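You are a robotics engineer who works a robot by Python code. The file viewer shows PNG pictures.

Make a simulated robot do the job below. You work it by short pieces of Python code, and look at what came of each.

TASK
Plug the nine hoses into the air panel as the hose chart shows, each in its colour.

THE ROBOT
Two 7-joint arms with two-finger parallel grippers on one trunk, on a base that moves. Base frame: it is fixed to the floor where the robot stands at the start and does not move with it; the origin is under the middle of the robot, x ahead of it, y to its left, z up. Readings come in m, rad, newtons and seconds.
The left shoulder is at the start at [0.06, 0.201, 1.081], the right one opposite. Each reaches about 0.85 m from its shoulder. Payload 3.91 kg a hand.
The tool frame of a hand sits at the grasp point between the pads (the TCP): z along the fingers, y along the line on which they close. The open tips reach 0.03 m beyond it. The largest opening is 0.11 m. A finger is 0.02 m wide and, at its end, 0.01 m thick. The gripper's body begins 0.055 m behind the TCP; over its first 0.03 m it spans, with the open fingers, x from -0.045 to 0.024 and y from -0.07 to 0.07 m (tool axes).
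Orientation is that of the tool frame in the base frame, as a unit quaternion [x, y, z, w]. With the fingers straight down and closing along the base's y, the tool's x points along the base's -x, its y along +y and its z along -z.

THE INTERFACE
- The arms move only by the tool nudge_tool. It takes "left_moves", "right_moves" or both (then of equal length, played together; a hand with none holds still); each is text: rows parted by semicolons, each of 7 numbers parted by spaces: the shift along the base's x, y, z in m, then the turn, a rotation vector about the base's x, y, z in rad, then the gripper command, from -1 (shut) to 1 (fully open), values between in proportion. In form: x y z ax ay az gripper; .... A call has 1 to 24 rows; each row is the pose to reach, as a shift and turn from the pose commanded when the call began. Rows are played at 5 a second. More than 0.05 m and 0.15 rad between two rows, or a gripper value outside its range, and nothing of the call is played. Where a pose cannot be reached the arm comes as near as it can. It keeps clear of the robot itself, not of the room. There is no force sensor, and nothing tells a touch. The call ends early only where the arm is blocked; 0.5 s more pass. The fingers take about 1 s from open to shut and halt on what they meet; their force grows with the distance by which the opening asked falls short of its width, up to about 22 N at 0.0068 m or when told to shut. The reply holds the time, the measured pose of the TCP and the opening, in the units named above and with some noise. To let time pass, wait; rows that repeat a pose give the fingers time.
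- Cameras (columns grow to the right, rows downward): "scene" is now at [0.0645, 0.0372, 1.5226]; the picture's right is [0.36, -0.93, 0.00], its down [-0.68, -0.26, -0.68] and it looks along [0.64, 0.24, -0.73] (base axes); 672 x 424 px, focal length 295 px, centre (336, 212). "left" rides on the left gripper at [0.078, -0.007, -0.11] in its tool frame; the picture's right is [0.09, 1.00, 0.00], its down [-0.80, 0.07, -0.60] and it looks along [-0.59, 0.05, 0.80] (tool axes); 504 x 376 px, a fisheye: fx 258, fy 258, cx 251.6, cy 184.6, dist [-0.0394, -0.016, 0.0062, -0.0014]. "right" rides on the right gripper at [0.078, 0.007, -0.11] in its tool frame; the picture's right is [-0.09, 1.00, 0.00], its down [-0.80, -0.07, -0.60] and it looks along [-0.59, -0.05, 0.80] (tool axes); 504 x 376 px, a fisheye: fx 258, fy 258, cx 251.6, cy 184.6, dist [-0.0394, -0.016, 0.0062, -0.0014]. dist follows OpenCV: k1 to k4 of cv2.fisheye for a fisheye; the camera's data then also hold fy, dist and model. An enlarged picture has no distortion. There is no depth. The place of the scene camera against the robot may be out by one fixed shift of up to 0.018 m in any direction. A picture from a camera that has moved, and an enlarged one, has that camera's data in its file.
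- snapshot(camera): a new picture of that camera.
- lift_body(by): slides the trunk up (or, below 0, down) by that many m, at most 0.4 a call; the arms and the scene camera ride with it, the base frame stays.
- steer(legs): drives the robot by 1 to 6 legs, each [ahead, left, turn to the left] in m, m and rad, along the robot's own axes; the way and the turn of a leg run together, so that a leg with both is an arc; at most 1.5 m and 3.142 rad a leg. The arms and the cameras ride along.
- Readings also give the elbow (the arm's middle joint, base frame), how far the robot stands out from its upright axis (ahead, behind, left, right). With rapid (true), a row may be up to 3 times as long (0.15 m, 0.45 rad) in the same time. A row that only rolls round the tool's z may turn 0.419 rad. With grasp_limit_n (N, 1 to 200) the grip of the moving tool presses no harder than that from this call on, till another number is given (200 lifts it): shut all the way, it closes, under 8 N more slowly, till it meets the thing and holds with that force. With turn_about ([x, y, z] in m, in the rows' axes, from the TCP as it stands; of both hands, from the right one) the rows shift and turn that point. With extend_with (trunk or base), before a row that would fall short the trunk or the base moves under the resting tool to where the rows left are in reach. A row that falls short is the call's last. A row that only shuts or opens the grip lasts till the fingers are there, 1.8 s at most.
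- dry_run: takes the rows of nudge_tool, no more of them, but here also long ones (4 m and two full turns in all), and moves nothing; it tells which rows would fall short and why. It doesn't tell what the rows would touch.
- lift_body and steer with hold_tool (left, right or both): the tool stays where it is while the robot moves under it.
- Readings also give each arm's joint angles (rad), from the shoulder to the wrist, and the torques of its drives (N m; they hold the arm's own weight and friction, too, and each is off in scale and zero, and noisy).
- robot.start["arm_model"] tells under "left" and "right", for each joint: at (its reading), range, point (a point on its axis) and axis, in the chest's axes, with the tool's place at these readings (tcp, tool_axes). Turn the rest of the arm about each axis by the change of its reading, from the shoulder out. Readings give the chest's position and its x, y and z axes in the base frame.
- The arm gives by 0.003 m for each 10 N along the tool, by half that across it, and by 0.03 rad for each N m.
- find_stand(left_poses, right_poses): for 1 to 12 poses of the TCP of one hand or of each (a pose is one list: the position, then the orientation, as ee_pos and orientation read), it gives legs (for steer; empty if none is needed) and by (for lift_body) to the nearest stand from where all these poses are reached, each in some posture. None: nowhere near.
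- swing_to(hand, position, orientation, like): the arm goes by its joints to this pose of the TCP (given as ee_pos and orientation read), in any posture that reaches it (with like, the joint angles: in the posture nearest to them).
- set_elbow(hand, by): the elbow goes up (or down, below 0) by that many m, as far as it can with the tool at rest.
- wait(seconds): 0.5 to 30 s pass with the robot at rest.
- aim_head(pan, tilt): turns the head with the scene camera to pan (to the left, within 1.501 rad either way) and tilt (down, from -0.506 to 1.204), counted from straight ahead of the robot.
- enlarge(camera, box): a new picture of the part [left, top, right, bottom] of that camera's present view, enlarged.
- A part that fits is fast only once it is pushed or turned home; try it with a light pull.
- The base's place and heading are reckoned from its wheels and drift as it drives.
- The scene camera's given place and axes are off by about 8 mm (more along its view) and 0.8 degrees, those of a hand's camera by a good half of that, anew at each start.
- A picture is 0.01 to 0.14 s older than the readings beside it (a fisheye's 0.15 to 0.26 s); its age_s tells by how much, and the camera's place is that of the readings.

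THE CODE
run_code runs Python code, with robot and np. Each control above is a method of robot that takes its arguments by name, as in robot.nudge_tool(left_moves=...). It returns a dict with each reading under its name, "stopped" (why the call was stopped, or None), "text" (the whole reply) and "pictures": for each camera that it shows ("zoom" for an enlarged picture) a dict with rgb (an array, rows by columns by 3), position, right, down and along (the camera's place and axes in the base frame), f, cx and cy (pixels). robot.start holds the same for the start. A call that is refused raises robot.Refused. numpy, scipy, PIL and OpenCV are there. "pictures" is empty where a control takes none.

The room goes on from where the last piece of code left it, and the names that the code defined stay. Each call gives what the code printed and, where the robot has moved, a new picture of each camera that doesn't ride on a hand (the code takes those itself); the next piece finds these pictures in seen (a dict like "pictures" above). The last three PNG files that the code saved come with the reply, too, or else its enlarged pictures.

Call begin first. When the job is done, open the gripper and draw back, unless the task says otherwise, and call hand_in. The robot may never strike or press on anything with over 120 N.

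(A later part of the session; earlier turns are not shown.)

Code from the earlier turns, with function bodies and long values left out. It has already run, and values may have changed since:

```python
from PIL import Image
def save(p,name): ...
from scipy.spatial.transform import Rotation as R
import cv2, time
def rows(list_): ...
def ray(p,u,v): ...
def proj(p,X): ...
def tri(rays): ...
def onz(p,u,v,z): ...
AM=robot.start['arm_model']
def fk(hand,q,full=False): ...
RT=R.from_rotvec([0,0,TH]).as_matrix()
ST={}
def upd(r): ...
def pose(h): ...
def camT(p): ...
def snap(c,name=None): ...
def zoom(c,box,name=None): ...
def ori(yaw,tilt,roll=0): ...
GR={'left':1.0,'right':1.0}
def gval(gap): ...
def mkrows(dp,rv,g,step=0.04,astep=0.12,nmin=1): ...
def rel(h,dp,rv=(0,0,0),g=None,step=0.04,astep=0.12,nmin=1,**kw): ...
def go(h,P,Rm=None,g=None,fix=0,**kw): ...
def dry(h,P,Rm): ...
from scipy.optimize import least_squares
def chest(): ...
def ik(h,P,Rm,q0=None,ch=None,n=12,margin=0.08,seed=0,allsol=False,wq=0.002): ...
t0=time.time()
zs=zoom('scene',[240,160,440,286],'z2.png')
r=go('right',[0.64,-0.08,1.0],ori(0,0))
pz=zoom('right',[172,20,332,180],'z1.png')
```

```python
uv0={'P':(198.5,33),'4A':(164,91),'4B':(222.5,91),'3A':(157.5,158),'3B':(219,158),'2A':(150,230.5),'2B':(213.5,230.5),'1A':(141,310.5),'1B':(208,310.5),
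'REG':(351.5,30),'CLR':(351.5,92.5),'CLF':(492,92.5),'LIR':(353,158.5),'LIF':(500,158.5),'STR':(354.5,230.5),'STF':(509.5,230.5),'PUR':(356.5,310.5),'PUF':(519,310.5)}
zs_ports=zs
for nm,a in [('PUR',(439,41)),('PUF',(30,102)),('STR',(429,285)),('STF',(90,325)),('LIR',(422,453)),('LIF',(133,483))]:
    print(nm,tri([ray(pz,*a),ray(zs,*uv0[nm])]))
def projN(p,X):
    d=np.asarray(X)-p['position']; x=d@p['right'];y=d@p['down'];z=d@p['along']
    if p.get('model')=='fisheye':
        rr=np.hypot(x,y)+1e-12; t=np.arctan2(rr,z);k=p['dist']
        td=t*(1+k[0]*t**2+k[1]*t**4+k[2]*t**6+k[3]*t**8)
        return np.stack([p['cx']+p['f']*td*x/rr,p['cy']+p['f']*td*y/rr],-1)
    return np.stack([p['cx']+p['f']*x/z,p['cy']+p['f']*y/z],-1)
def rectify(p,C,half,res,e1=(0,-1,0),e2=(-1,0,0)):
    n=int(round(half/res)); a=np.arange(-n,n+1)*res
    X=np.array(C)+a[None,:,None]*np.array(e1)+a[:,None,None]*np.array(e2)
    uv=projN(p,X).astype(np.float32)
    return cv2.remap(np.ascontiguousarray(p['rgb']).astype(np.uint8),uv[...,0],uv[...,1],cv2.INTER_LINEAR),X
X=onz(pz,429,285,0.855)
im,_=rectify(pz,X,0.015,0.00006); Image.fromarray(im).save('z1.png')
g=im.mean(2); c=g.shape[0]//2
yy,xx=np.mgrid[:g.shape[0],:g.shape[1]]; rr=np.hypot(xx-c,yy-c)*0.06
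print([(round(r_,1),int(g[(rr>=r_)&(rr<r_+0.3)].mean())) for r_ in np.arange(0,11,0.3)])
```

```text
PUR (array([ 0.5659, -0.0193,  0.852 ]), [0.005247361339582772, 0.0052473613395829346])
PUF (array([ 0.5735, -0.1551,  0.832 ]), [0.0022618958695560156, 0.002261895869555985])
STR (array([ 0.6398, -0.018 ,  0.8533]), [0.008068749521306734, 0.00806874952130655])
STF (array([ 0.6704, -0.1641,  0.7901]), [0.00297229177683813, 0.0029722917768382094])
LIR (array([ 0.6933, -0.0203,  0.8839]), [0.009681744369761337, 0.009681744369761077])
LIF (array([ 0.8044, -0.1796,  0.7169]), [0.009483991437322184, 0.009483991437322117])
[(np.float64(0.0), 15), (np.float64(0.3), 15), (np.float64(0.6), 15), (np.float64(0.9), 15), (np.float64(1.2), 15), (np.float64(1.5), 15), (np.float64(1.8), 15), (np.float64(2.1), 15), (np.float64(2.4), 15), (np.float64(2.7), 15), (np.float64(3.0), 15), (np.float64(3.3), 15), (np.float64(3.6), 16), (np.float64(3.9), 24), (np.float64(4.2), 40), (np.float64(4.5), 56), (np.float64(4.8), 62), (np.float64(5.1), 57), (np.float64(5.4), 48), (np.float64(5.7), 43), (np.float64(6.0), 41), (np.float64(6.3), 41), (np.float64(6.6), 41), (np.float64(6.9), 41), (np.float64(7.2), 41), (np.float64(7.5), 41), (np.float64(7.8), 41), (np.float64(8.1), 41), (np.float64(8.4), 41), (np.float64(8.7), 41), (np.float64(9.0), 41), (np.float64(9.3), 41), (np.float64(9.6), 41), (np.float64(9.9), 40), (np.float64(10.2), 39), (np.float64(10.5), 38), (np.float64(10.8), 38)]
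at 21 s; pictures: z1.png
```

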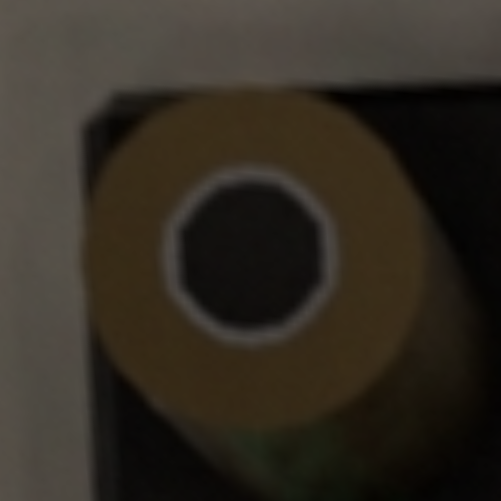

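```python
PORT={k:onz(zs_ports,*v,0.857) for k,v in uv0.items()}
RES=0.00012
def mk_tmpl():
    n=int(0.0068/RES); yy,xx=np.mgrid[-n:n+1,-n:n+1]; rr=np.hypot(xx,yy)*RES*1000
    t=np.zeros(rr.shape+(3,),np.float32); t[:]=(60,45,22); t[rr<5.2]=(75,72,72); t[rr<4.3]=(18,15,14)
    return cv2.GaussianBlur(t,(0,0),2.0)
TM=mk_tmpl()
def find_hole(p,X,half=0.022):
    im,G=rectify(p,X,half,RES); im=im.astype(np.float32)
    s=cv2.matchTemplate(im,TM,cv2.TM_CCOEFF_NORMED); 
    s2=cv2.matchTemplate(im[...,2].copy(),TM[...,2].copy(),cv2.TM_CCOEFF_NORMED)
    s=(s+s2)/2
    j,i=np.unravel_index(np.argmax(s),s.shape); n=TM.shape[0]//2
    Y=G[j+n,i+n]; return Y,float(s[j,i]),im,(i+n,j+n)
def zoom_at(c,pfull,X,size=84,name=None):
    u,v=proj(pfull,X); H,W=pfull['rgb'].shape[:2]
    w=size; hh=size if c!='scene' else size*424/672
    l=np.clip(u-w/2,0,W-w); t=np.clip(v-hh/2,0,H-hh)
    return zoom(c,[l,t,l+w,t+hh],name)
def visible(pf,X,vmax=222):
    u,v=proj(pf,X); d=X-pf['position']
    return 35<u<470 and 22<v<vmax and np.hypot(u-251,v-185)<250 and d@pf['along']>0 and -d[2]/np.linalg.norm(d)>0.3
OBS=[]; VIEW=[0]
def survey(h,names=None,thr=0.6):
    pf=snap(h); out=[]; VIEW[0]+=1
    for k in (names or PORT):
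        if not visible(pf,PORT[k]): continue
        pz=zoom_at(h,pf,PORT[k]); Y,sc,im,ij=find_hole(pz,PORT[k])
        if sc>thr:
            d=Y-pz['position']; dc=np.array([d@pz['right'],d@pz['down'],d@pz['along']]); dc/=np.linalg.norm(dc)
            OBS.append(dict(h=h,k=k,view=VIEW[0],pos=pz['position'],Rc=np.array([pz['right'],pz['down'],pz['along']]).T,dc=dc,sc=sc,tool=pose(h)))
        out.append('%s:%.2f'%(k,sc))
    print(h,' '.join(out)); return pf
t0=time.time()
pf=survey('right'); print(time.time()-t0)
for P,yaw,tilt in [([0.70,-0.08,0.98],0,-20),([0.80,-0.08,0.99],0,-20),([0.62,0.08,1.0],0,0),([0.76,0.08,1.0],20,-10),([0.68,0.0,1.0],70,0),([0.76,-0.1,1.0],70,0),([0.62,-0.1,0.98],100,15)]:
    print(dry('right',P,ori(yaw,tilt)))
    go('right',P,ori(yaw,tilt)); pf=survey('right')
save(pf,'right.png')
```

```text
right P:0.40 4A:0.22 4B:0.23 3A:0.23 3B:0.22 2A:0.25 2B:0.20 1A:0.24 1B:0.26 CLR:0.17 CLF:0.23 LIR:0.16 LIF:0.18 STR:0.95 STF:0.24 PUF:0.83
14.351558446884155
every row is in reach
right 4A:0.25 4B:0.29 3A:0.26 3B:0.20 2A:0.23 2B:0.31 1A:0.24 1B:0.44 CLR:0.93 CLF:0.20 LIR:0.95 LIF:0.95 STR:0.95 STF:0.72 PUF:0.33
every row is in reach
right P:0.28 4A:0.25 4B:0.23 3A:0.26 3B:0.31 REG:0.94 CLR:0.96 CLF:0.90 LIR:0.96 LIF:0.52
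every row is in reach
right 4A:0.25 4B:0.24 3A:0.22 3B:0.22 2A:0.95 2B:0.95 1A:0.95 1B:0.95 CLR:0.22 CLF:0.23 LIR:0.28 LIF:0.23 STR:0.95 STF:0.25 PUR:0.92 PUF:0.39
every row is in reach
right P:0.32 4A:0.96 4B:0.96 3A:0.95 3B:0.95 2A:0.87 REG:0.25 CLR:0.24 CLF:0.24 LIR:0.88 LIF:0.33
every row is in reach
right P:0.24 4A:0.22 4B:0.26 3A:0.28 3B:0.24 2A:0.23 2B:0.71 1A:0.25 1B:0.56 REG:0.25 CLR:0.93 CLF:0.20 LIR:0.95 STR:0.96 PUR:0.95
every row is in reach
right 3B:0.23 2A:0.31 2B:0.23 1A:0.19 1B:0.24 REG:0.24 CLR:0.25 CLF:0.46 LIR:0.28 LIF:0.92 STR:0.25 PUR:0.27
every row is in reach
right P:0.24 4A:0.27 4B:0.24 3A:0.70 3B:0.24 2A:0.58 2B:0.20 1A:0.26 1B:0.25 REG:0.21 CLR:0.26 CLF:0.26 LIR:0.29 LIF:0.25 STR:0.25 STF:0.23 PUR:0.25 PUF:0.86
at 32 s; pictures: scene, right.png
```

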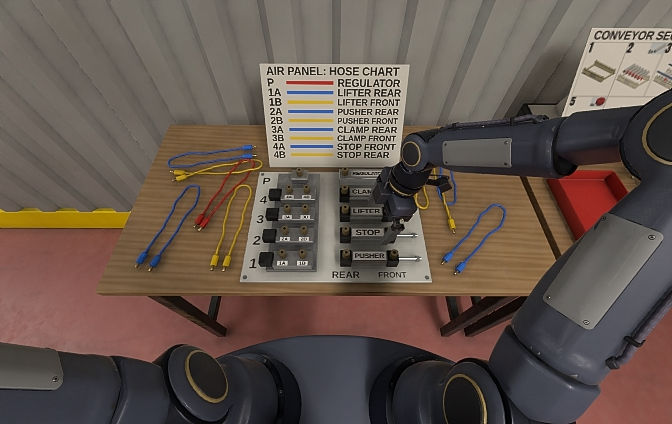

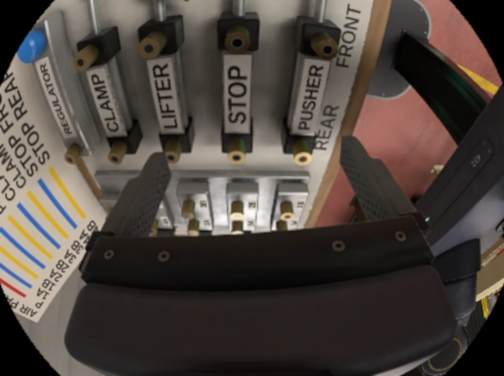

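```python
good=[o for o in OBS if o['sc']>0.85]
for k in PORT:
    os_=[o for o in good if o['k']==k]
    if len(os_)>=2:
        X,e=tri([(o['pos'],o['Rc']@o['dc']) for o in os_]); print(k,len(os_),X,PORT[k],np.round(np.array(e)*1000,1))
k='STF'; pz=zoom_at('right',pf,PORT[k],name='z1.png'); Y,sc,im,ij=find_hole(pz,PORT[k]); Image.fromarray(im.astype(np.uint8)).save('z2.png'); print(sc,proj(pf,PORT[k]),proj(pz,PORT[k]),pz['f'])
```

```text
2A 2 [0.6332 0.1445 0.8739] [0.6295 0.1411 0.857 ] [2. 2.]
CLR 3 [ 0.7724 -0.0144  0.877 ] [ 0.7691 -0.0217  0.857 ] [1.6 1.1 2.4]
LIR 4 [ 0.705  -0.0184  0.8798] [ 0.6997 -0.0223  0.857 ] [0.7 1.7 6.3 4. ]
LIF 2 [ 0.7066 -0.1362  0.8886] [ 0.7004 -0.1456  0.857 ] [0.2 0.1]
STR 4 [ 0.6354 -0.0201  0.8794] [ 0.6304 -0.0227  0.857 ] [2.5 0.3 2.2 4.5]
PUR 2 [ 0.5645 -0.025   0.8732] [ 0.5604 -0.0235  0.857 ] [3.9 3.9]
0.2271270602941513 [240.5997  23.1067] [255.6924 179.5482] 990.1
at 32 s; pictures: z1.png, z2.png
```

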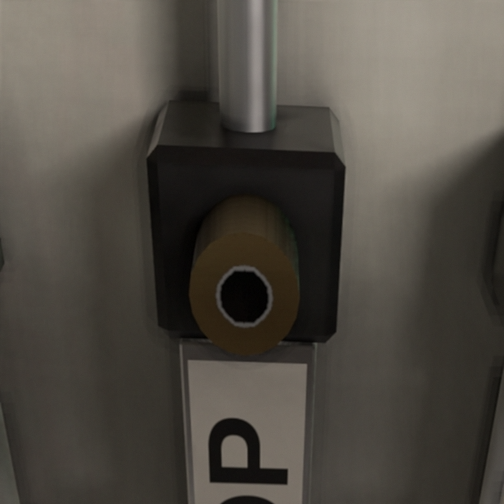

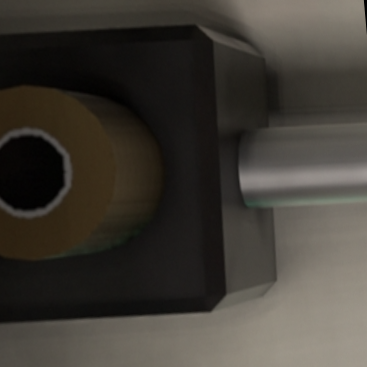

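```python
CAL={'left':np.zeros(6),'right':np.zeros(6),'scene':np.zeros(6)}
def ba(obs,hands,prior=None,verbose=True):
    ks=sorted({o['k'] for o in obs}); idx={k:i for i,k in enumerate(ks)}
    x0=np.r_[np.concatenate([CAL[h] for h in hands]),np.concatenate([PORT[k] for k in ks])]
    nh=6*len(hands)
    hi=np.array([hands.index(o['h']) for o in obs]); ki=np.array([idx[o['k']] for o in obs])
    pos=np.array([o['pos'] for o in obs]); Rc=np.array([o['Rc'] for o in obs]); dc=np.array([o['dc'] for o in obs])
    def res(x,raw=False):
        c=x[:nh].reshape(-1,6); X=x[nh:].reshape(-1,3)
        dR=R.from_rotvec(c[:,3:]).as_matrix()[hi]
        o=pos+np.einsum('nij,nj->ni',Rc,c[hi,:3]); d=np.einsum('nij,njk,nk->ni',Rc,dR,dc)
        v=X[ki]-o; e=v-d*(v*d).sum(1)[:,None]
        if raw: return e
        return np.r_[e.ravel()/0.0005,(c[:,:3]/0.006).ravel(),(c[:,3:]/0.01).ravel(),(x[nh:]-x0[nh:])/0.03]
    s=least_squares(res,x0,loss='soft_l1'); e=res(s.x,True)
    cov=np.linalg.inv(s.jac.T@s.jac); sd=np.sqrt(np.diag(cov))
    if verbose:
        for i,h in enumerate(hands): print(h,s.x[6*i:6*i+6],sd[6*i:6*i+6])
        print('rms mm',np.sqrt((e**2).sum(1).mean())*1000,'max',np.linalg.norm(e,axis=1).max()*1000)
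    return {h:s.x[6*i:6*i+6] for i,h in enumerate(hands)},{k:s.x[nh+3*idx[k]:nh+3*idx[k]+3] for k in ks},e
c,X,e=ba(good,['right'])
for k in X: print(k,X[k],sum(o['k']==k for o in good))
```

```text
right [-0.0002  0.0014 -0.0092 -0.0069 -0.0199  0.0009] [0.0027 0.0031 0.0028 0.0104 0.0088 0.0047]
rms mm 1.5686737674904179 max 6.12240573149712
1A [0.5625 0.1457 0.8584] 1
1B [0.5636 0.0887 0.8574] 1
2A [0.633  0.1411 0.877 ] 2
2B [0.6407 0.09   0.8612] 1
3A [0.7056 0.1476 0.8589] 1
3B [0.7077 0.0909 0.8573] 1
4A [0.782  0.1493 0.8625] 1
4B [0.7846 0.0932 0.8614] 1
CLF [ 0.7772 -0.1516  0.8592] 1
CLR [ 0.7725 -0.021   0.8898] 3
LIF [ 0.7076 -0.1406  0.8983] 2
LIR [ 0.7044 -0.0233  0.8906] 4
PUF [ 0.5586 -0.1352  0.8619] 1
PUR [ 0.5635 -0.0294  0.8772] 2
REG [ 0.8515 -0.0152  0.8619] 1
STR [ 0.6352 -0.0243  0.8861] 4
at 32 s; pictures: none, as the robot has not moved
```

```python
for o,ee in zip(good,e): print(o['view'],o['k'],round(o['sc'],2),(ee*1000).round(1),o['pos'],(o['Rc']@o['dc']).round(2))
Xg=np.array([0.635,-0.14,0.88])
for i in range(4):
    pz=zoom_at('right',pf,Xg); Y,sc,im,ij=find_hole(pz,Xg); print(pz['position'],pz['along'],pz['right'],Y,round(sc,2))
```

```text
1 STR 0.95 [-0.5 -1.1 -0.4] [ 0.5638 -0.0758  1.1113] [ 0.3   0.23 -0.93]
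2 CLR 0.93 [0.5 0.5 0.4] [ 0.6637 -0.0743  1.1088] [ 0.42  0.22 -0.88]
2 LIR 0.95 [ 0.1 -0.1  0. ] [ 0.6637 -0.0743  1.1088] [ 0.17  0.23 -0.96]
2 LIF 0.95 [1.2 0.4 0.1] [ 0.6637 -0.0743  1.1088] [ 0.18 -0.27 -0.95]
2 STR 0.95 [-0.7 -0.3  0. ] [ 0.6637 -0.0743  1.1088] [-0.12  0.23 -0.97]
3 REG 0.94 [ 0.  0. -0.] [ 0.7649 -0.0742  1.1201] [ 0.3   0.22 -0.93]
3 CLR 0.96 [-0.1  0.2  0. ] [ 0.7649 -0.0742  1.1201] [ 0.03  0.23 -0.97]
3 CLF 0.9 [-0.  0. -0.] [ 0.7649 -0.0742  1.1201] [ 0.04 -0.26 -0.97]
3 LIR 0.96 [-0.  -0.2 -0. ] [ 0.7649 -0.0742  1.1201] [-0.24  0.22 -0.94]
4 2A 0.95 [ 0.  -1.7 -0.4] [0.5414 0.0859 1.11  ] [ 0.35  0.23 -0.91]
4 2B 0.95 [-0.  0. -0.] [0.5414 0.0859 1.11  ] [ 0.37  0.03 -0.93]
4 1A 0.95 [-0. -0.  0.] [0.5414 0.0859 1.11  ] [ 0.09  0.24 -0.97]
4 1B 0.95 [-0.  0.  0.] [0.5414 0.0859 1.11  ] [ 0.1   0.03 -1.  ]
4 STR 0.95 [1.6 0.4 0.5] [0.5414 0.0859 1.11  ] [ 0.35 -0.38 -0.85]
4 PUR 0.92 [-0.3 -0.2  0. ] [0.5414 0.0859 1.11  ] [ 0.1  -0.41 -0.9 ]
5 4A 0.96 [-0. -0.  0.] [0.7019 0.0678 1.1213] [ 0.27  0.3  -0.92]
5 4B 0.96 [-0. -0.  0.] [0.7019 0.0678 1.1213] [ 0.29  0.11 -0.95]
5 3A 0.95 [-0. -0.  0.] [0.7019 0.0678 1.1213] [ 0.01  0.3  -0.95]
5 3B 0.95 [-0. -0.  0.] [0.7019 0.0678 1.1213] [ 0.02  0.1  -0.99]
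5 2A 0.87 [0.1 1.4 0.4] [0.7019 0.0678 1.1213] [-0.26  0.28 -0.93]
5 LIR 0.88 [-6.1  0.1 -0.3] [0.7019 0.0678 1.1213] [ 0.04 -0.34 -0.94]
6 CLR 0.93 [-0.2 -2.3 -0.7] [ 0.6472 -0.0725  1.1085] [ 0.46  0.22 -0.86]
6 LIR 0.95 [0.9 0.1 0.2] [ 0.6472 -0.0725  1.1085] [ 0.22  0.23 -0.95]
6 STR 0.96 [0.3 2.4 0.5] [ 0.6472 -0.0725  1.1085] [-0.06  0.21 -0.98]
6 PUR 0.95 [ 0.3  0.2 -0. ] [ 0.6472 -0.0725  1.1085] [-0.34  0.18 -0.92]
7 LIF 0.92 [-1.7 -0.4  0.1] [ 0.7264 -0.1718  1.1113] [-0.09  0.16 -0.98]
8 PUF 0.86 [-0.  0. -0.] [ 0.631  -0.2018  1.0668] [-0.33  0.3  -0.9 ]
[ 0.631  -0.2018  1.0668] [-0.0817  0.7744 -0.6273] [-0.9956 -0.0912  0.0172] [ 0.6324 -0.1363  0.88  ] 0.73
[ 0.631  -0.2018  1.0668] [-0.0817  0.7744 -0.6273] [-0.9956 -0.0912  0.0172] [ 0.6324 -0.1364  0.88  ] 0.73
[ 0.631  -0.2018  1.0668] [-0.0817  0.7744 -0.6273] [-0.9956 -0.0912  0.0172] [ 0.6324 -0.1364  0.88  ] 0.73
[ 0.631  -0.2018  1.0668] [-0.0817  0.7744 -0.6273] [-0.9956 -0.0912  0.0172] [ 0.6324 -0.1363  0.88  ] 0.73
at 32 s; pictures: 179_zoom.png, 180_zoom.png, 181_zoom.png
```

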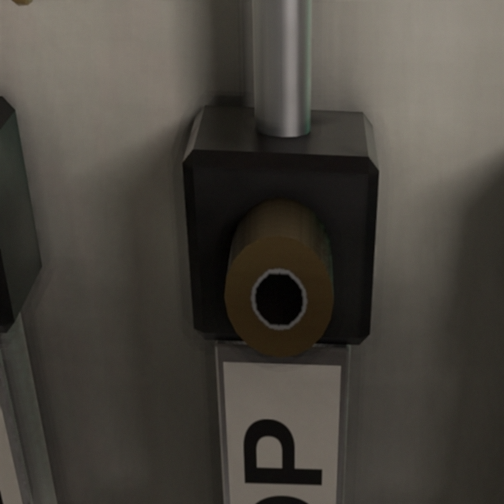

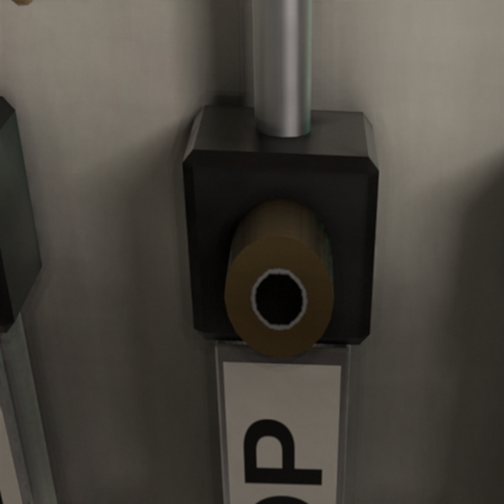

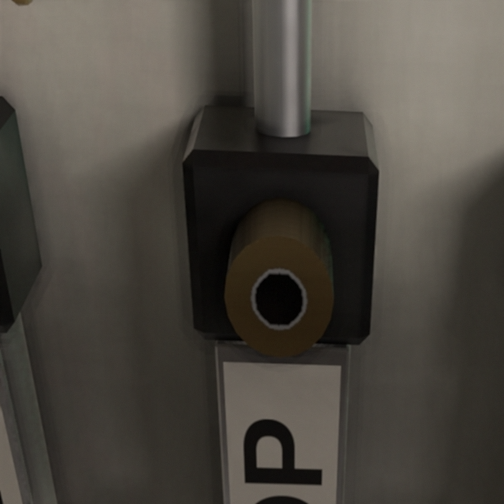

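```python
def mk_tmpl(sc):
    n=int(0.0062/RES); yy,xx=np.mgrid[-n:n+1,-n:n+1]; rr=np.hypot(xx,yy)*RES*1000/sc
    t=np.zeros(rr.shape+(3,),np.float32); t[:]=(60,45,22); t[rr<5.2]=(75,72,72); t[rr<4.3]=(18,15,14)
    return cv2.GaussianBlur(t,(0,0),2.0)
SCS=np.arange(0.74,1.02,0.04); TMS=[mk_tmpl(s) for s in SCS]
def find_hole(p,X,half=0.028):
    im,G=rectify(p,X,half,RES); im=im.astype(np.float32); best=None
    for sc,TM in zip(SCS,TMS):
        s=(cv2.matchTemplate(im,TM,cv2.TM_CCOEFF_NORMED)+cv2.matchTemplate(im[...,2].copy(),TM[...,2].copy(),cv2.TM_CCOEFF_NORMED))/2
        j,i=np.unravel_index(np.argmax(s),s.shape); n=TM.shape[0]//2
        v=float(s[j,i])
        if min(i,j,s.shape[0]-1-j,s.shape[1]-1-i)<2: v*=0.3
        if best is None or v>best[1]: best=(G[j+n,i+n],v,im,(i+n,j+n,sc))
    return best
def survey(h,names=None,thr=0.8):
    upd(robot.wait(seconds=0.5))
    pf=snap(h); out=[]; VIEW[0]+=1
    for k in (names or PORT):
        if not visible(corr(pf,h),PORT[k]): continue
        pz=zoom_at(h,corr(pf,h),PORT[k]); pc=corr(pz,h); Y,sc,im,ij=find_hole(pc,PORT[k])
        if sc>thr:
            d=Y-pc['position']; dc=np.array([d@pc['right'],d@pc['down'],d@pc['along']]); dc/=np.linalg.norm(dc)
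            OBS.append(dict(h=h,k=k,view=VIEW[0],pos=pz['position'],Rc=np.array([pz['right'],pz['down'],pz['along']]).T,dc=dc,sc=sc,tool=pose(h)))
        out.append('%s:%.2f/%.2f'%(k,sc,ij[2]))
    print(h,' '.join(out)); return pf
def corr(p,h):
    q=dict(p); Rc=np.array([p['right'],p['down'],p['along']]).T; c=CAL[h]
    q['position']=p['position']+Rc@c[:3]; R2=Rc@R.from_rotvec(c[3:]).as_matrix()
    q['right'],q['down'],q['along']=R2.T
    return q
for k in PORT: PORT[k]=PORT[k]+[0.005,0.002,0.023]
OBS=[]
pf=survey('right')
for P,yaw,tilt in [([0.76,-0.05,1.0],70,0),([0.70,0.08,1.0],70,-10),([0.78,0.10,1.0],10,-10),([0.62,0.10,1.0],0,0),([0.60,-0.08,0.98],0,10),([0.72,-0.08,1.0],0,-25),([0.80,-0.08,0.99],0,-10),([0.68,-0.08,1.0],-60,0)]:
    go('right',P,ori(yaw,tilt)); pf=survey('right')
save(pf,'right.png')
c,X,e=ba(OBS,['right'])
for k in X: print(k,X[k],sum(o['k']==k for o in OBS))
```

```text
right P:0.83/0.94 4B:0.27/1.02 3B:0.79/0.94 2B:0.54/0.90 1B:0.70/1.02 REG:0.83/0.98 CLR:0.86/0.98 CLF:0.88/0.94 LIR:0.41/0.82 LIF:0.95/0.94 STR:0.75/0.98 STF:0.94/0.94 PUR:0.73/1.02 PUF:0.90/0.94
right 4B:0.86/0.94 3B:0.74/0.98 2A:0.38/1.02 2B:0.72/1.02 1A:0.70/1.02 1B:0.74/0.94 REG:0.92/0.94 CLR:0.89/0.94 CLF:0.95/0.94 LIR:0.85/0.94 STR:0.70/1.02 PUR:0.72/1.02
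right P:0.91/0.94 4A:0.95/0.94 4B:0.95/0.94 3A:0.90/0.94 3B:0.94/0.94 2A:0.43/0.98 2B:0.91/0.94 1A:0.74/0.98 1B:0.87/0.94 REG:0.97/0.94 CLR:0.96/0.94 LIR:0.93/0.94
right P:0.96/0.94 4A:0.95/0.94 4B:0.95/0.94 3A:0.95/0.94 3B:0.93/0.94 REG:0.29/1.02 CLR:0.96/0.94 CLF:0.95/0.94 LIR:0.82/0.94 LIF:0.85/0.94
right 4A:0.92/0.94 3A:0.96/0.94 3B:0.96/0.94 2A:0.95/0.94 2B:0.95/0.94 1A:0.95/0.94 1B:0.94/0.94 LIR:0.29/0.98 LIF:0.95/0.94 STR:0.97/0.94 STF:0.96/0.94 PUR:0.93/0.94 PUF:0.79/0.94
right 4A:0.81/0.90 4B:0.45/1.02 3A:0.94/0.94 3B:0.96/0.94 2A:0.94/0.90 2B:0.96/0.90 1A:0.82/0.94 1B:0.88/0.94 CLR:0.94/0.94 LIR:0.89/0.94 LIF:0.97/0.94 STR:0.95/0.94 STF:0.96/0.94 PUR:0.95/0.94 PUF:0.96/0.94
right 4A:0.94/0.94 4B:0.96/0.94 3A:0.82/0.94 3B:0.92/0.94 2A:0.78/0.98 2B:0.78/0.98 1A:0.43/1.02 CLR:0.94/0.94 CLF:0.95/0.94 LIR:0.95/0.90 LIF:0.90/0.94 STR:0.95/0.90 STF:0.69/1.02 PUF:0.61/1.02
right P:0.95/0.94 4A:0.82/0.94 4B:0.92/0.94 3A:0.74/0.98 3B:0.82/0.94 REG:0.94/0.94 CLR:0.94/0.94 CLF:0.93/0.94 LIR:0.94/0.90 LIF:0.74/0.98
right REG:0.92/0.94 CLR:0.90/0.94 CLF:0.97/0.94 LIR:0.96/0.94 LIF:0.97/0.94 STR:0.93/0.94 STF:0.85/0.94 PUF:0.64/1.02
right [-0.0021 -0.0036  0.0021  0.0002 -0.0012  0.0135] [0.0004 0.0007 0.0005 0.0026 0.0014 0.0009]
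rms mm 0.8015619130023232 max 1.992726286048754
1A [0.5648 0.1382 0.8805] 2
1B [0.5657 0.0888 0.8799] 3
2A [0.6326 0.1394 0.8806] 2
2B [0.6336 0.09   0.8801] 3
3A [0.7005 0.1415 0.8808] 5
3B [0.7012 0.0914 0.8805] 6
4A [0.7681 0.1424 0.8809] 6
4B [0.769  0.0931 0.88  ] 5
CLF [ 0.7728 -0.1365  0.8806] 6
CLR [ 0.771  -0.017   0.8802] 8
LIF [ 0.7052 -0.138   0.88  ] 6
LIR [ 0.7031 -0.0181  0.8802] 7
P [0.834  0.1195 0.8795] 4
PUF [ 0.5695 -0.1404  0.8802] 2
PUR [ 0.5676 -0.0212  0.8797] 2
REG [ 0.8398 -0.0177  0.8797] 5
STF [ 0.6376 -0.1395  0.8796] 4
STR [ 0.6354 -0.0195  0.8802] 4
at 50 s; pictures: scene, right.png
```

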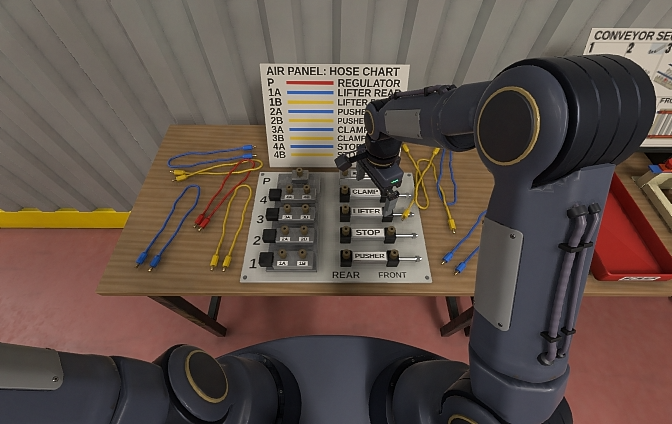

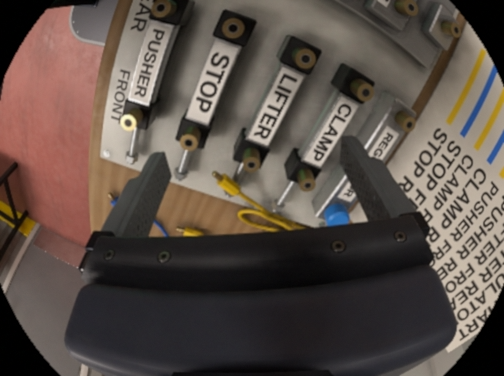

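```python
CAL['right']=c['right']; PORT.update(X)
go('right',[0.62,-0.40,1.10],ori(0,0))
first=True
for P,yaw,tilt in [([0.62,0.25,1.10],0,0),([0.62,0.10,1.0],0,0),([0.72,0.10,1.0],0,-25),([0.79,0.08,1.0],-10,-10),([0.76,0.08,1.0],-70,0),([0.68,-0.04,1.0],-70,-10),([0.62,-0.06,0.99],-20,10),([0.72,-0.06,1.0],-10,0),([0.70,0.08,1.0],50,0)]:
    go('left',P,ori(yaw,tilt))
    if first: first=False; continue
    pf=survey('left')
save(pf,'left.png')
c,X,e=ba(OBS,['right','left'])
for k in X: print(k,X[k],sum(o['k']==k for o in OBS))
```

```text
left 4B:0.83/0.90 3A:0.97/0.90 3B:0.97/0.90 2A:0.96/0.90 2B:0.96/0.90 1A:0.96/0.90 1B:0.96/0.90 CLR:0.66/0.90 CLF:0.69/0.98 LIR:0.27/0.98 LIF:0.82/0.94 STR:0.97/0.90 STF:0.87/0.94 PUR:0.93/0.90 PUF:0.76/0.94
left 4A:0.97/0.90 4B:0.96/0.90 3A:0.96/0.90 3B:0.95/0.90 2A:0.91/0.90 2B:0.86/0.94 CLR:0.32/1.02 CLF:0.88/0.94 LIR:0.91/0.90 LIF:0.88/0.94 STR:0.69/1.02 STF:0.68/1.02 PUF:0.65/1.02
left P:0.97/0.90 4A:0.97/0.90 4B:0.96/0.90 3A:0.95/0.90 3B:0.94/0.90 REG:0.98/0.90 CLR:0.95/0.90 CLF:0.86/0.94 LIR:0.81/0.94 LIF:0.73/0.98 STF:0.69/1.02
left P:0.97/0.90 4A:0.97/0.90 4B:0.95/0.90 3B:0.83/0.94 2B:0.68/1.02 1B:0.63/1.02 REG:0.98/0.90 CLR:0.96/0.90 LIR:0.74/0.90 STR:0.68/1.02 STF:0.39/1.02 PUR:0.65/1.02 PUF:0.72/1.02
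left P:0.84/0.90 4B:0.98/0.90 REG:0.97/0.90 CLR:0.91/0.90 LIR:0.96/0.90 LIF:0.94/0.90 STR:0.91/0.90 STF:0.84/0.94 PUR:0.71/0.98 PUF:0.34/1.02
left P:0.87/0.94 4A:0.93/0.90 4B:0.91/0.94 3A:0.94/0.90 3B:0.97/0.90 2A:0.87/0.90 2B:0.97/0.90 CLR:0.95/0.90 CLF:0.91/0.94 LIR:0.95/0.90 LIF:0.93/0.94 STR:0.97/0.90 STF:0.95/0.94 PUF:0.91/0.94
left P:0.97/0.90 4A:0.96/0.90 4B:0.97/0.90 3A:0.91/0.90 3B:0.96/0.90 2A:0.72/0.94 2B:0.92/0.90 REG:0.93/0.94 CLR:0.97/0.90 CLF:0.92/0.90 LIR:0.96/0.90 LIF:0.96/0.90 STF:0.89/0.94
left P:0.96/0.90 4A:0.96/0.90 4B:0.97/0.90 3A:0.93/0.90 3B:0.95/0.90 2A:0.82/0.94 2B:0.92/0.90 1A:0.73/1.02 1B:0.84/0.90 REG:0.96/0.90 CLR:0.97/0.90 LIR:0.96/0.90
right [-0.002  -0.0025  0.0013  0.0018  0.0002  0.0114] [0.0004 0.0006 0.0003 0.0023 0.0012 0.0008]
left [ 0.0003 -0.0001 -0.0012  0.004   0.0031  0.0065] [0.0004 0.0006 0.0004 0.0023 0.0013 0.0008]
rms mm 0.7777498777699655 max 1.9874240853182987
1A [0.5642 0.1382 0.8816] 3
1B [0.5656 0.089  0.8809] 5
2A [0.6323 0.1399 0.8815] 6
2B [0.6333 0.0902 0.8814] 8
3A [0.7002 0.1418 0.8815] 11
3B [0.7011 0.0918 0.8813] 13
4A [0.7678 0.1431 0.8816] 12
4B [0.7689 0.0934 0.8812] 13
CLF [ 0.7736 -0.1363  0.8812] 10
CLR [ 0.7714 -0.0164  0.8808] 14
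LIF [ 0.7059 -0.1379  0.881 ] 11
LIR [ 0.7035 -0.0179  0.881 ] 13
P [0.8334 0.1199 0.8808] 10
PUF [ 0.5696 -0.1407  0.8814] 3
PUR [ 0.5677 -0.0212  0.881 ] 3
REG [ 0.8404 -0.0168  0.8802] 10
STF [ 0.6382 -0.1395  0.8805] 8
STR [ 0.6358 -0.0194  0.8809] 7
at 72 s; pictures: scene, left.png
```

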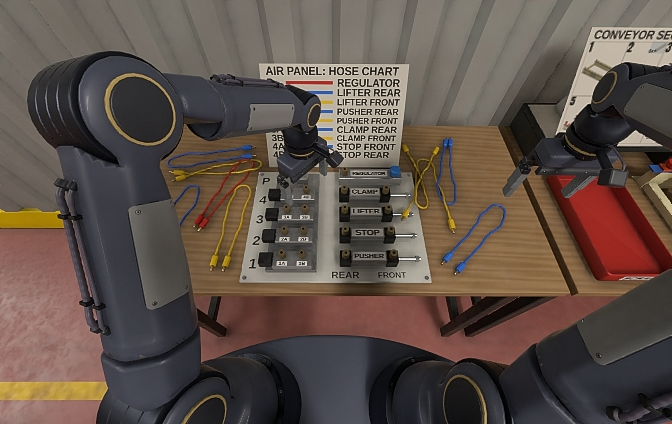

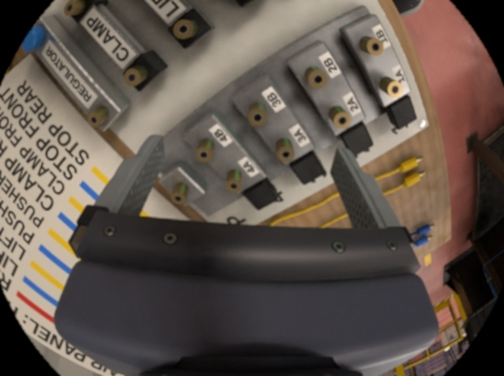

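```python
CAL.update(c); PORT.update(X)
def ba2(obs,hands):
    ks=sorted({o['k'] for o in obs}); idx={k:i for i,k in enumerate(ks)}
    vs=sorted({o['view'] for o in obs}); vidx={k:i for i,k in enumerate(vs)}
    nh=6*len(hands); nk=3*len(ks)
    x0=np.r_[np.concatenate([CAL[h] for h in hands]),np.concatenate([PORT[k] for k in ks]),np.zeros(6*len(vs))]
    hi=np.array([hands.index(o['h']) for o in obs]); ki=np.array([idx[o['k']] for o in obs]); vi=np.array([vidx[o['view']] for o in obs])
    pos=np.array([o['pos'] for o in obs]); Rc=np.array([o['Rc'] for o in obs]); dc=np.array([o['dc'] for o in obs])
    def res(x,raw=False):
        c=x[:nh].reshape(-1,6); X=x[nh:nh+nk].reshape(-1,3); V=x[nh+nk:].reshape(-1,6)
        dR=R.from_rotvec(c[:,3:]).as_matrix()[hi]; VR=R.from_rotvec(V[:,3:]).as_matrix()[vi]
        o=pos+np.einsum('nij,nj->ni',Rc,c[hi,:3])+V[vi,:3]; d=np.einsum('nli,nij,njk,nk->nl',VR,Rc,dR,dc)
        v=X[ki]-o; e=v-d*(v*d).sum(1)[:,None]
        if raw: return e
        return np.r_[e.ravel()/0.00015,(c[:,:3]/0.006).ravel(),(c[:,3:]/0.01).ravel(),(V[:,:3]/0.0008).ravel(),(V[:,3:]/0.002).ravel()]
    s=least_squares(res,x0,loss='soft_l1',x_scale=0.001); e=res(s.x,True)
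    print('rms mm',np.sqrt((e**2).sum(1).mean())*1000,'max',np.linalg.norm(e,axis=1).max()*1000)
    return {h:s.x[6*i:6*i+6] for i,h in enumerate(hands)},{k:s.x[nh+3*idx[k]:nh+3*idx[k]+3] for k in ks},dict(zip(vs,s.x[nh+nk:].reshape(-1,6)))
c2,X2,V=ba2(OBS,['right','left'])
print(c2)
for k in X2: print(k,X2[k])
for v in V: print(v,(V[v]*1000).round(1))
# camera-in-tool as reported
for v in V:
    o=[o for o in OBS if o['view']==v][0]; P,T=o['tool']; print(o['h'],T.T@(o['pos']-P),R.from_matrix(T.T@o['Rc']).as_rotvec())
```

```text
rms mm 0.06015723474052593 max 0.16138866804513827
{'right': array([-0.0016, -0.0026,  0.0017,  0.0023, -0.0014,  0.0081]), 'left': array([ 0.0004, -0.0003, -0.0013,  0.003 ,  0.0027,  0.0057])}
1A [0.5641 0.1386 0.8809]
1B [0.5653 0.0887 0.8808]
2A [0.632  0.1401 0.8809]
2B [0.6331 0.0902 0.881 ]
3A [0.6999 0.1416 0.8809]
3B [0.7009 0.0918 0.8809]
4A [0.7677 0.1432 0.8808]
4B [0.7688 0.0933 0.8808]
CLF [ 0.7738 -0.1361  0.8809]
CLR [ 0.7712 -0.0164  0.881 ]
LIF [ 0.7059 -0.1375  0.8811]
LIR [ 0.7034 -0.0179  0.881 ]
P [0.8331 0.1196 0.8808]
PUF [ 0.5703 -0.1405  0.8812]
PUR [ 0.5677 -0.0209  0.8811]
REG [ 0.8401 -0.0169  0.8809]
STF [ 0.6381 -0.139   0.8811]
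STR [ 0.6356 -0.0194  0.881 ]
9 [ 0.2  0.1 -0.1  0.  -0.2 -0.1]
10 [ 0.8 -0.1  1.   0.5 -1.4 -0.1]
11 [-0.2 -0.4 -0.1 -0.4  1.4 -0.2]
12 [-0.4 -0.1 -0.8  0.7  0.7  0.6]
13 [-0.5  0.6  0.4 -0.5 -0.1  1.2]
14 [ 0.2  0.4  0.6 -0.7 -0.9  1.2]
15 [ 0.2 -0.7  0.  -0.8  0.1 -1. ]
16 [ 1.4  0.9 -0.3  1.9  0.1 -1.4]
17 [-0.3  0.2 -0.6  0.   0.8 -1.1]
18 [-0.   0.4 -0.3  0.4 -0.3 -1.2]
19 [-0.2  0.5 -0.4  0.6  0.4  0.5]
20 [-0.  -0.7  0.3 -0.9 -0.6 -0.3]
21 [ 0.  -0.1  0.1 -0.1 -0.2 -1.2]
22 [-0.9 -0.7  0.6  0.1 -0.4 -0.2]
23 [ 0.5  0.1 -0.8 -0.2  0.3  1.7]
24 [ 0.4  0.3 -0.1  0.   1.  -1.2]
25 [-0.6 -1.3  0.8 -0.  -0.3  2.3]
right [ 0.0792  0.0073 -0.1092] [-0.4833 -0.5243  1.5959]
right [ 0.0796  0.0091 -0.1097] [-0.4802 -0.5248  1.5961]
right [ 0.0776  0.0068 -0.1103] [-0.4811 -0.5259  1.5954]
right [ 0.0776  0.0073 -0.111 ] [-0.4807 -0.5274  1.5986]
right [ 0.0773  0.0058 -0.1107] [-0.4816 -0.5244  1.5974]
right [ 0.0773  0.0064 -0.1096] [-0.4812 -0.5243  1.5999]
right [ 0.0773  0.0076 -0.1096] [-0.4829 -0.5217  1.5975]
right [ 0.0788  0.0049 -0.1096] [-0.4828 -0.5261  1.597 ]
right [ 0.0779  0.0066 -0.1101] [-0.4853 -0.5252  1.5953]
left [ 0.0772 -0.0078 -0.1098] [-0.5146 -0.4685  1.4264]
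left [ 0.0765 -0.0069 -0.1099] [-0.5144 -0.472   1.4308]
left [ 0.0777 -0.0069 -0.1091] [-0.515  -0.468   1.4289]
left [ 0.0788 -0.0057 -0.1099] [-0.5133 -0.4724  1.427 ]
left [ 0.0778 -0.0054 -0.1093] [-0.5151 -0.4697  1.4291]
left [ 0.0787 -0.0076 -0.1103] [-0.5141 -0.4733  1.4288]
left [ 0.0784 -0.0066 -0.1104] [-0.5159 -0.4723  1.4281]
left [ 0.0771 -0.0079 -0.109 ] [-0.5148 -0.4706  1.4305]
at 72 s; pictures: none, as the robot has not moved
```

```python
CAL.update(c2); PORT.update(X2)
import pickle
pickle.dump(dict(CAL=CAL,PORT=PORT),open('cal.pkl','wb'))
def look(h,X,size=84,name=None):
    pf=corr(snap(h),h); return corr(zoom_at(h,pf,np.array(X),size,name),h)
go('left',[0.60,0.31,1.02],ori(0,0))
go('left',[0.59,0.31,0.90],ori(0,-30)); upd(robot.wait(seconds=0.5))
pf=snap('left','left.png')
pa=look('left',[0.56,0.305,0.82],100,'z1.png')
go('left',[0.56,0.31,0.90],ori(-70,0)); upd(robot.wait(seconds=0.5))
pb=look('left',[0.56,0.305,0.82],100,'z2.png')
```

```text
at 80 s; pictures: scene, left.png, z1.png, z2.png
```

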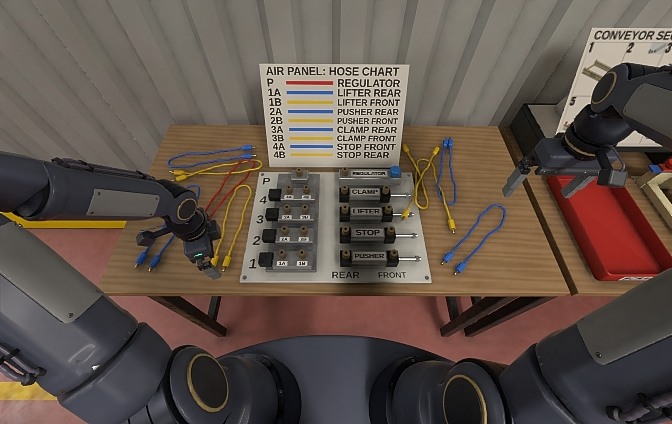

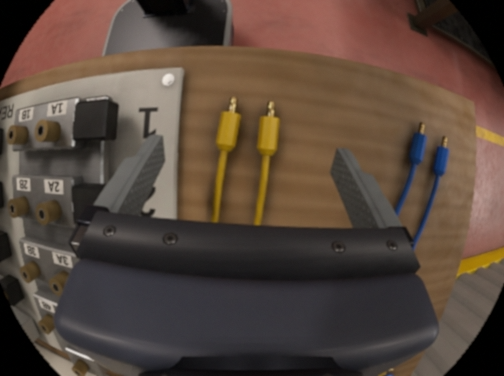

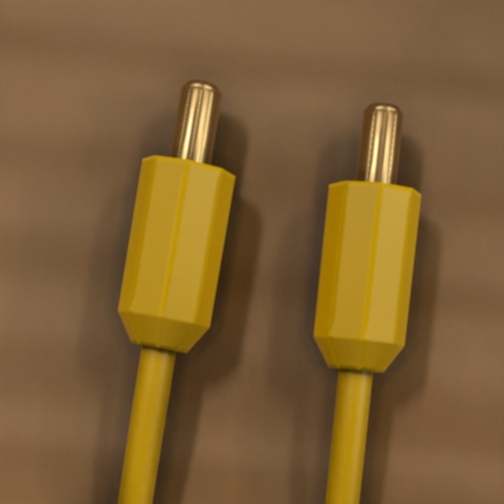

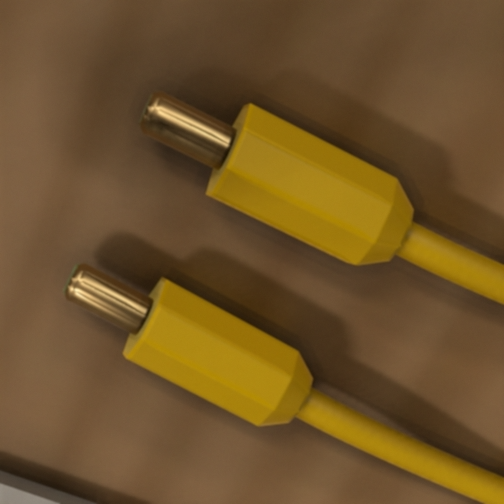

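```python
A=tri([ray(pa,383,106),ray(pb,148,112)]);B=tri([ray(pa,355,368),ray(pb,406,237)])
print(A,B,np.linalg.norm(A[0]-B[0]))
A2=tri([ray(pa,202,84),ray(pb,72,280)]);B2=tri([ray(pa,157,345),ray(pb,302,402)])
print(A2,B2,np.linalg.norm(A2[0]-B2[0]))
z=(A[0][2]+B[0][2])/2
def dist(p,a,b,z): return np.linalg.norm(onz(p,*a,z)-onz(p,*b,z))*1000
print('sleeve w',dist(pa,(321,260),(414,268),z),'pin',dist(pa,(361,140),(401,143),z),'hose',dist(pa,(333,420),(369,423),z))
print('sleeve len',dist(pa,(421,192),(406,345),z),'tip to shoulder',dist(pa,(383,104),(375,187),z))
im,G=rectify(pa,(A[0]+B[0])/2,0.04,0.0001); Image.fromarray(im).save('z1.png')
im,G=rectify(pb,(A[0]+B[0])/2,0.04,0.0001); Image.fromarray(im).save('z2.png')
print(pa['position'],pb['position'])
```

```text
(array([0.533 , 0.3246, 0.8289]), [0.00037921573949155617, 0.0003792157394912845]) (array([0.5774, 0.3234, 0.8296]), [0.000995457995517098, 0.0009954579955171606]) 0.04439047741739084
(array([0.5318, 0.2941, 0.829 ]), [0.00030484096155857925, 0.00030484096155851853]) (array([0.5756, 0.2894, 0.8299]), [0.0007595134106669491, 0.0007595134106668238]) 0.044129336901438006
sleeve w 15.91731296251079 pin 6.771260922912305 hose 6.242764651855974
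sleeve len 25.74903136185012 tip to shoulder 13.658797745932898
[0.5794 0.3018 1.0353] [0.5246 0.3808 1.0115]
at 80 s; pictures: z1.png, z2.png
```

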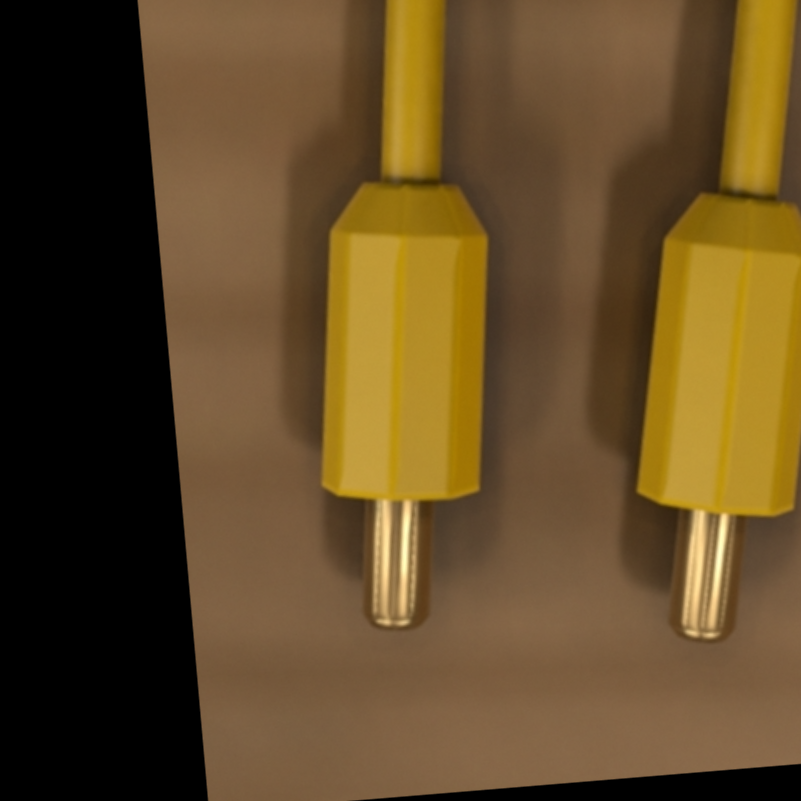

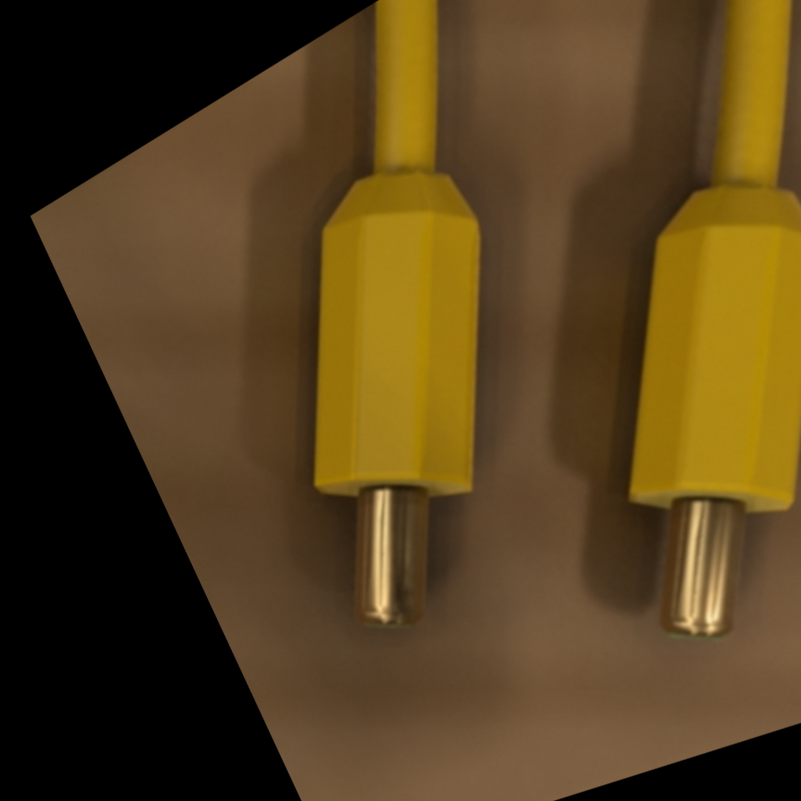

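```python
ZT=0.821; ZP=0.829
def topview(p,C,half=0.04,res=0.0001,name='z1.png',grid=0.01):
    im,G=rectify(p,C,half,res); im=im.copy(); n=im.shape[0]//2
    if grid:
        for ax in(0,1):
            for val in np.arange(np.ceil((C[ax]-half)/grid)*grid,C[ax]+half,grid):
                k=int(round(n-(val-C[ax])/res))
                if ax==0:
                    im[k:k+1,::4]=255; cv2.putText(im,'%.2f'%val,(2,k-2),0,0.4,(255,255,255),1)
                else:
                    im[::4,k:k+1]=255; cv2.putText(im,'%.2f'%val,(k+2,12),0,0.4,(255,255,255),1)
    if name: Image.fromarray(im).save(name)
    return im,G
go('left',[0.62,0.36,0.98],ori(-20,0))
go('left',[0.73,0.39,0.92],ori(-10,-25)); upd(robot.wait(seconds=0.5))
pf=corr(snap('left','left.png'),'left')
pa=look('left',[0.69,0.38,ZP],140)
topview(pa,[0.70,0.38,ZP],0.07,0.0002);
```

```text
at 85 s; pictures: scene, left.png, z1.png
```

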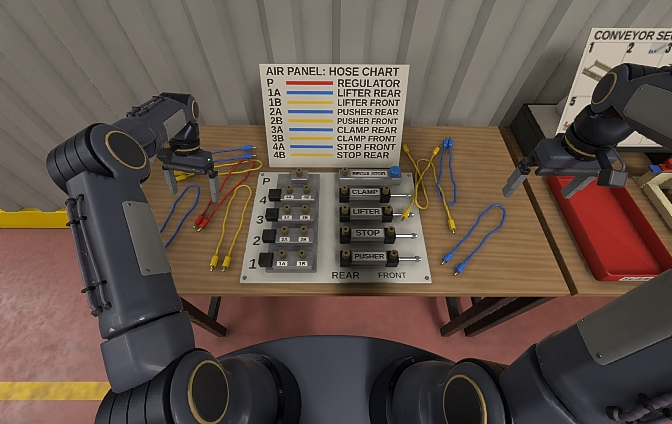

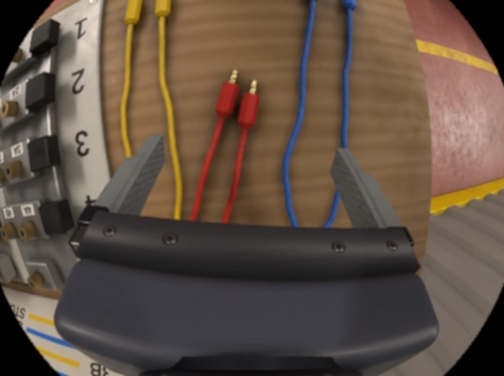

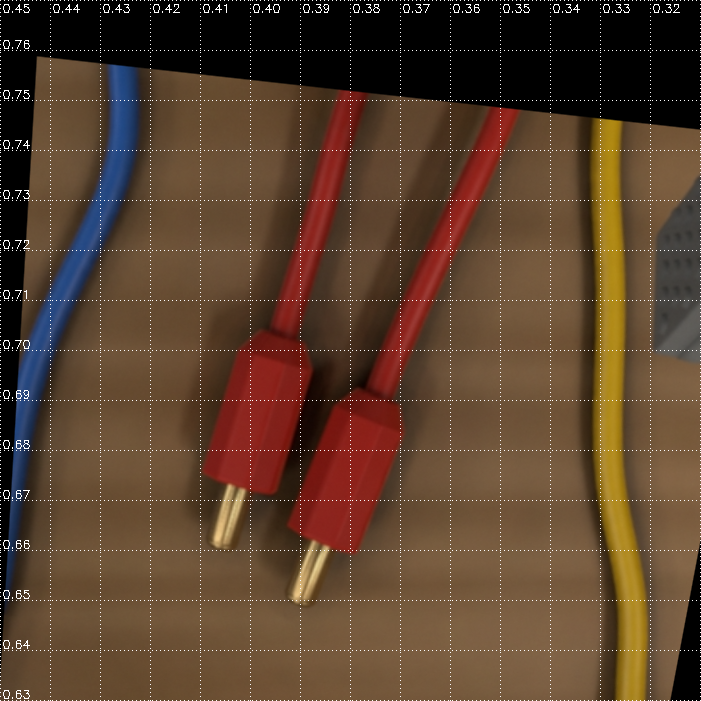

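```python
CT={}
for h in('left','right'):
    vs={o['view']:o for o in OBS if o['h']==h}.values()
    Rn=R.from_matrix([o['tool'][1].T@o['Rc'] for o in vs]).mean().as_matrix()
    pn=np.array([0.078,-0.007 if h=='left' else 0.007,-0.11])
    CT[h]=(pn+Rn@CAL[h][:3],Rn@R.from_rotvec(CAL[h][3:]).as_matrix())
    print(h,Rn.T,CT[h][0])
def intool(p,h):
    q=dict(p); q['position']=CT[h][0].copy(); q['right'],q['down'],q['along']=CT[h][1].T; return q
def grip(h,gap=None,g=None,n=1,**kw):
    GR[h]=gval(gap) if g is None else g
    r=upd(robot.nudge_tool(**{h+'_moves':rows([[0,0,0,0,0,0,GR[h]]]*n)},**kw)); return ST[h+'_finger_gap']
def mark(p,pts,name,col=(0,255,0)):
    im=np.ascontiguousarray(p['rgb']).astype(np.uint8).copy()
    for X in pts:
        u,v=proj(p,X); cv2.drawMarker(im,(int(round(u)),int(round(v))),col,cv2.MARKER_CROSS,9,1)
    Image.fromarray(im).save(name)
for h in('left','right'):
    gap=grip(h,0.016); upd(robot.wait(seconds=0.5)); gap=ST[h+'_finger_gap']; print(gap)
    pf=intool(snap(h),h); pz=intool(zoom_at(h,pf,np.array([0,0,0.015]),100),h)
    mark(pz,[(x,y*gap/2,z) for x in(-0.01,0.01) for y in(-1,1) for z in(0.03,0.02,0.0)],h+'.png')
```

```text
left [[ 0.0877  0.9961 -0.0003]
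 [-0.8008  0.0703 -0.5949]
 [-0.5925  0.0524  0.8038]] [ 0.0791 -0.0067 -0.1108]
right [[-0.0876  0.9962 -0.0009]
 [-0.8014 -0.0711 -0.594 ]
 [-0.5917 -0.0513  0.8045]] [ 0.0792  0.0055 -0.107 ]
0.0157
0.0164
at 88 s; pictures: scene, left.png, right.png
```

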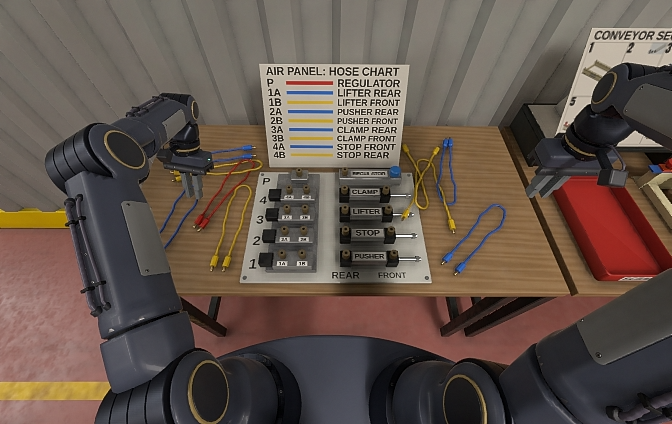

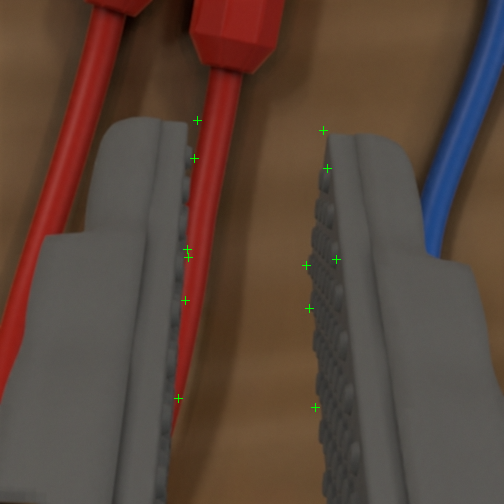

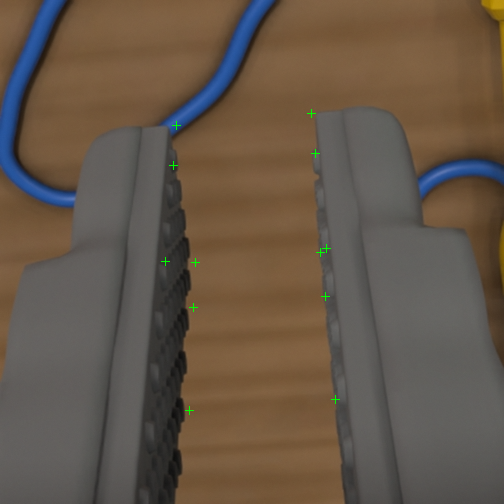

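```python
grip('right',g=1.0)
grip('left',0.014)
G=np.array([0.725,0.3605,0.0])
go('left',G+[0,0,0.885],ori(-23,0),fix=1)
upd(robot.wait(seconds=0.5))
pa=look('left',G+[0,0,0.827],120); mark(pa,[G+[0,0,0.827]],'z1.png')
go('left',G+[0,0,0.8525],ori(-23,0),step=0.012)
print(pose('left')[0])
print(grip('left',g=-1,grasp_limit_n=12))
pa=look('left',G+[0,0,0.827],120,'z2.png')
```

```text
[0.7266 0.3621 0.8538]
0.0055
at 96 s; pictures: scene, z1.png, z2.png
```

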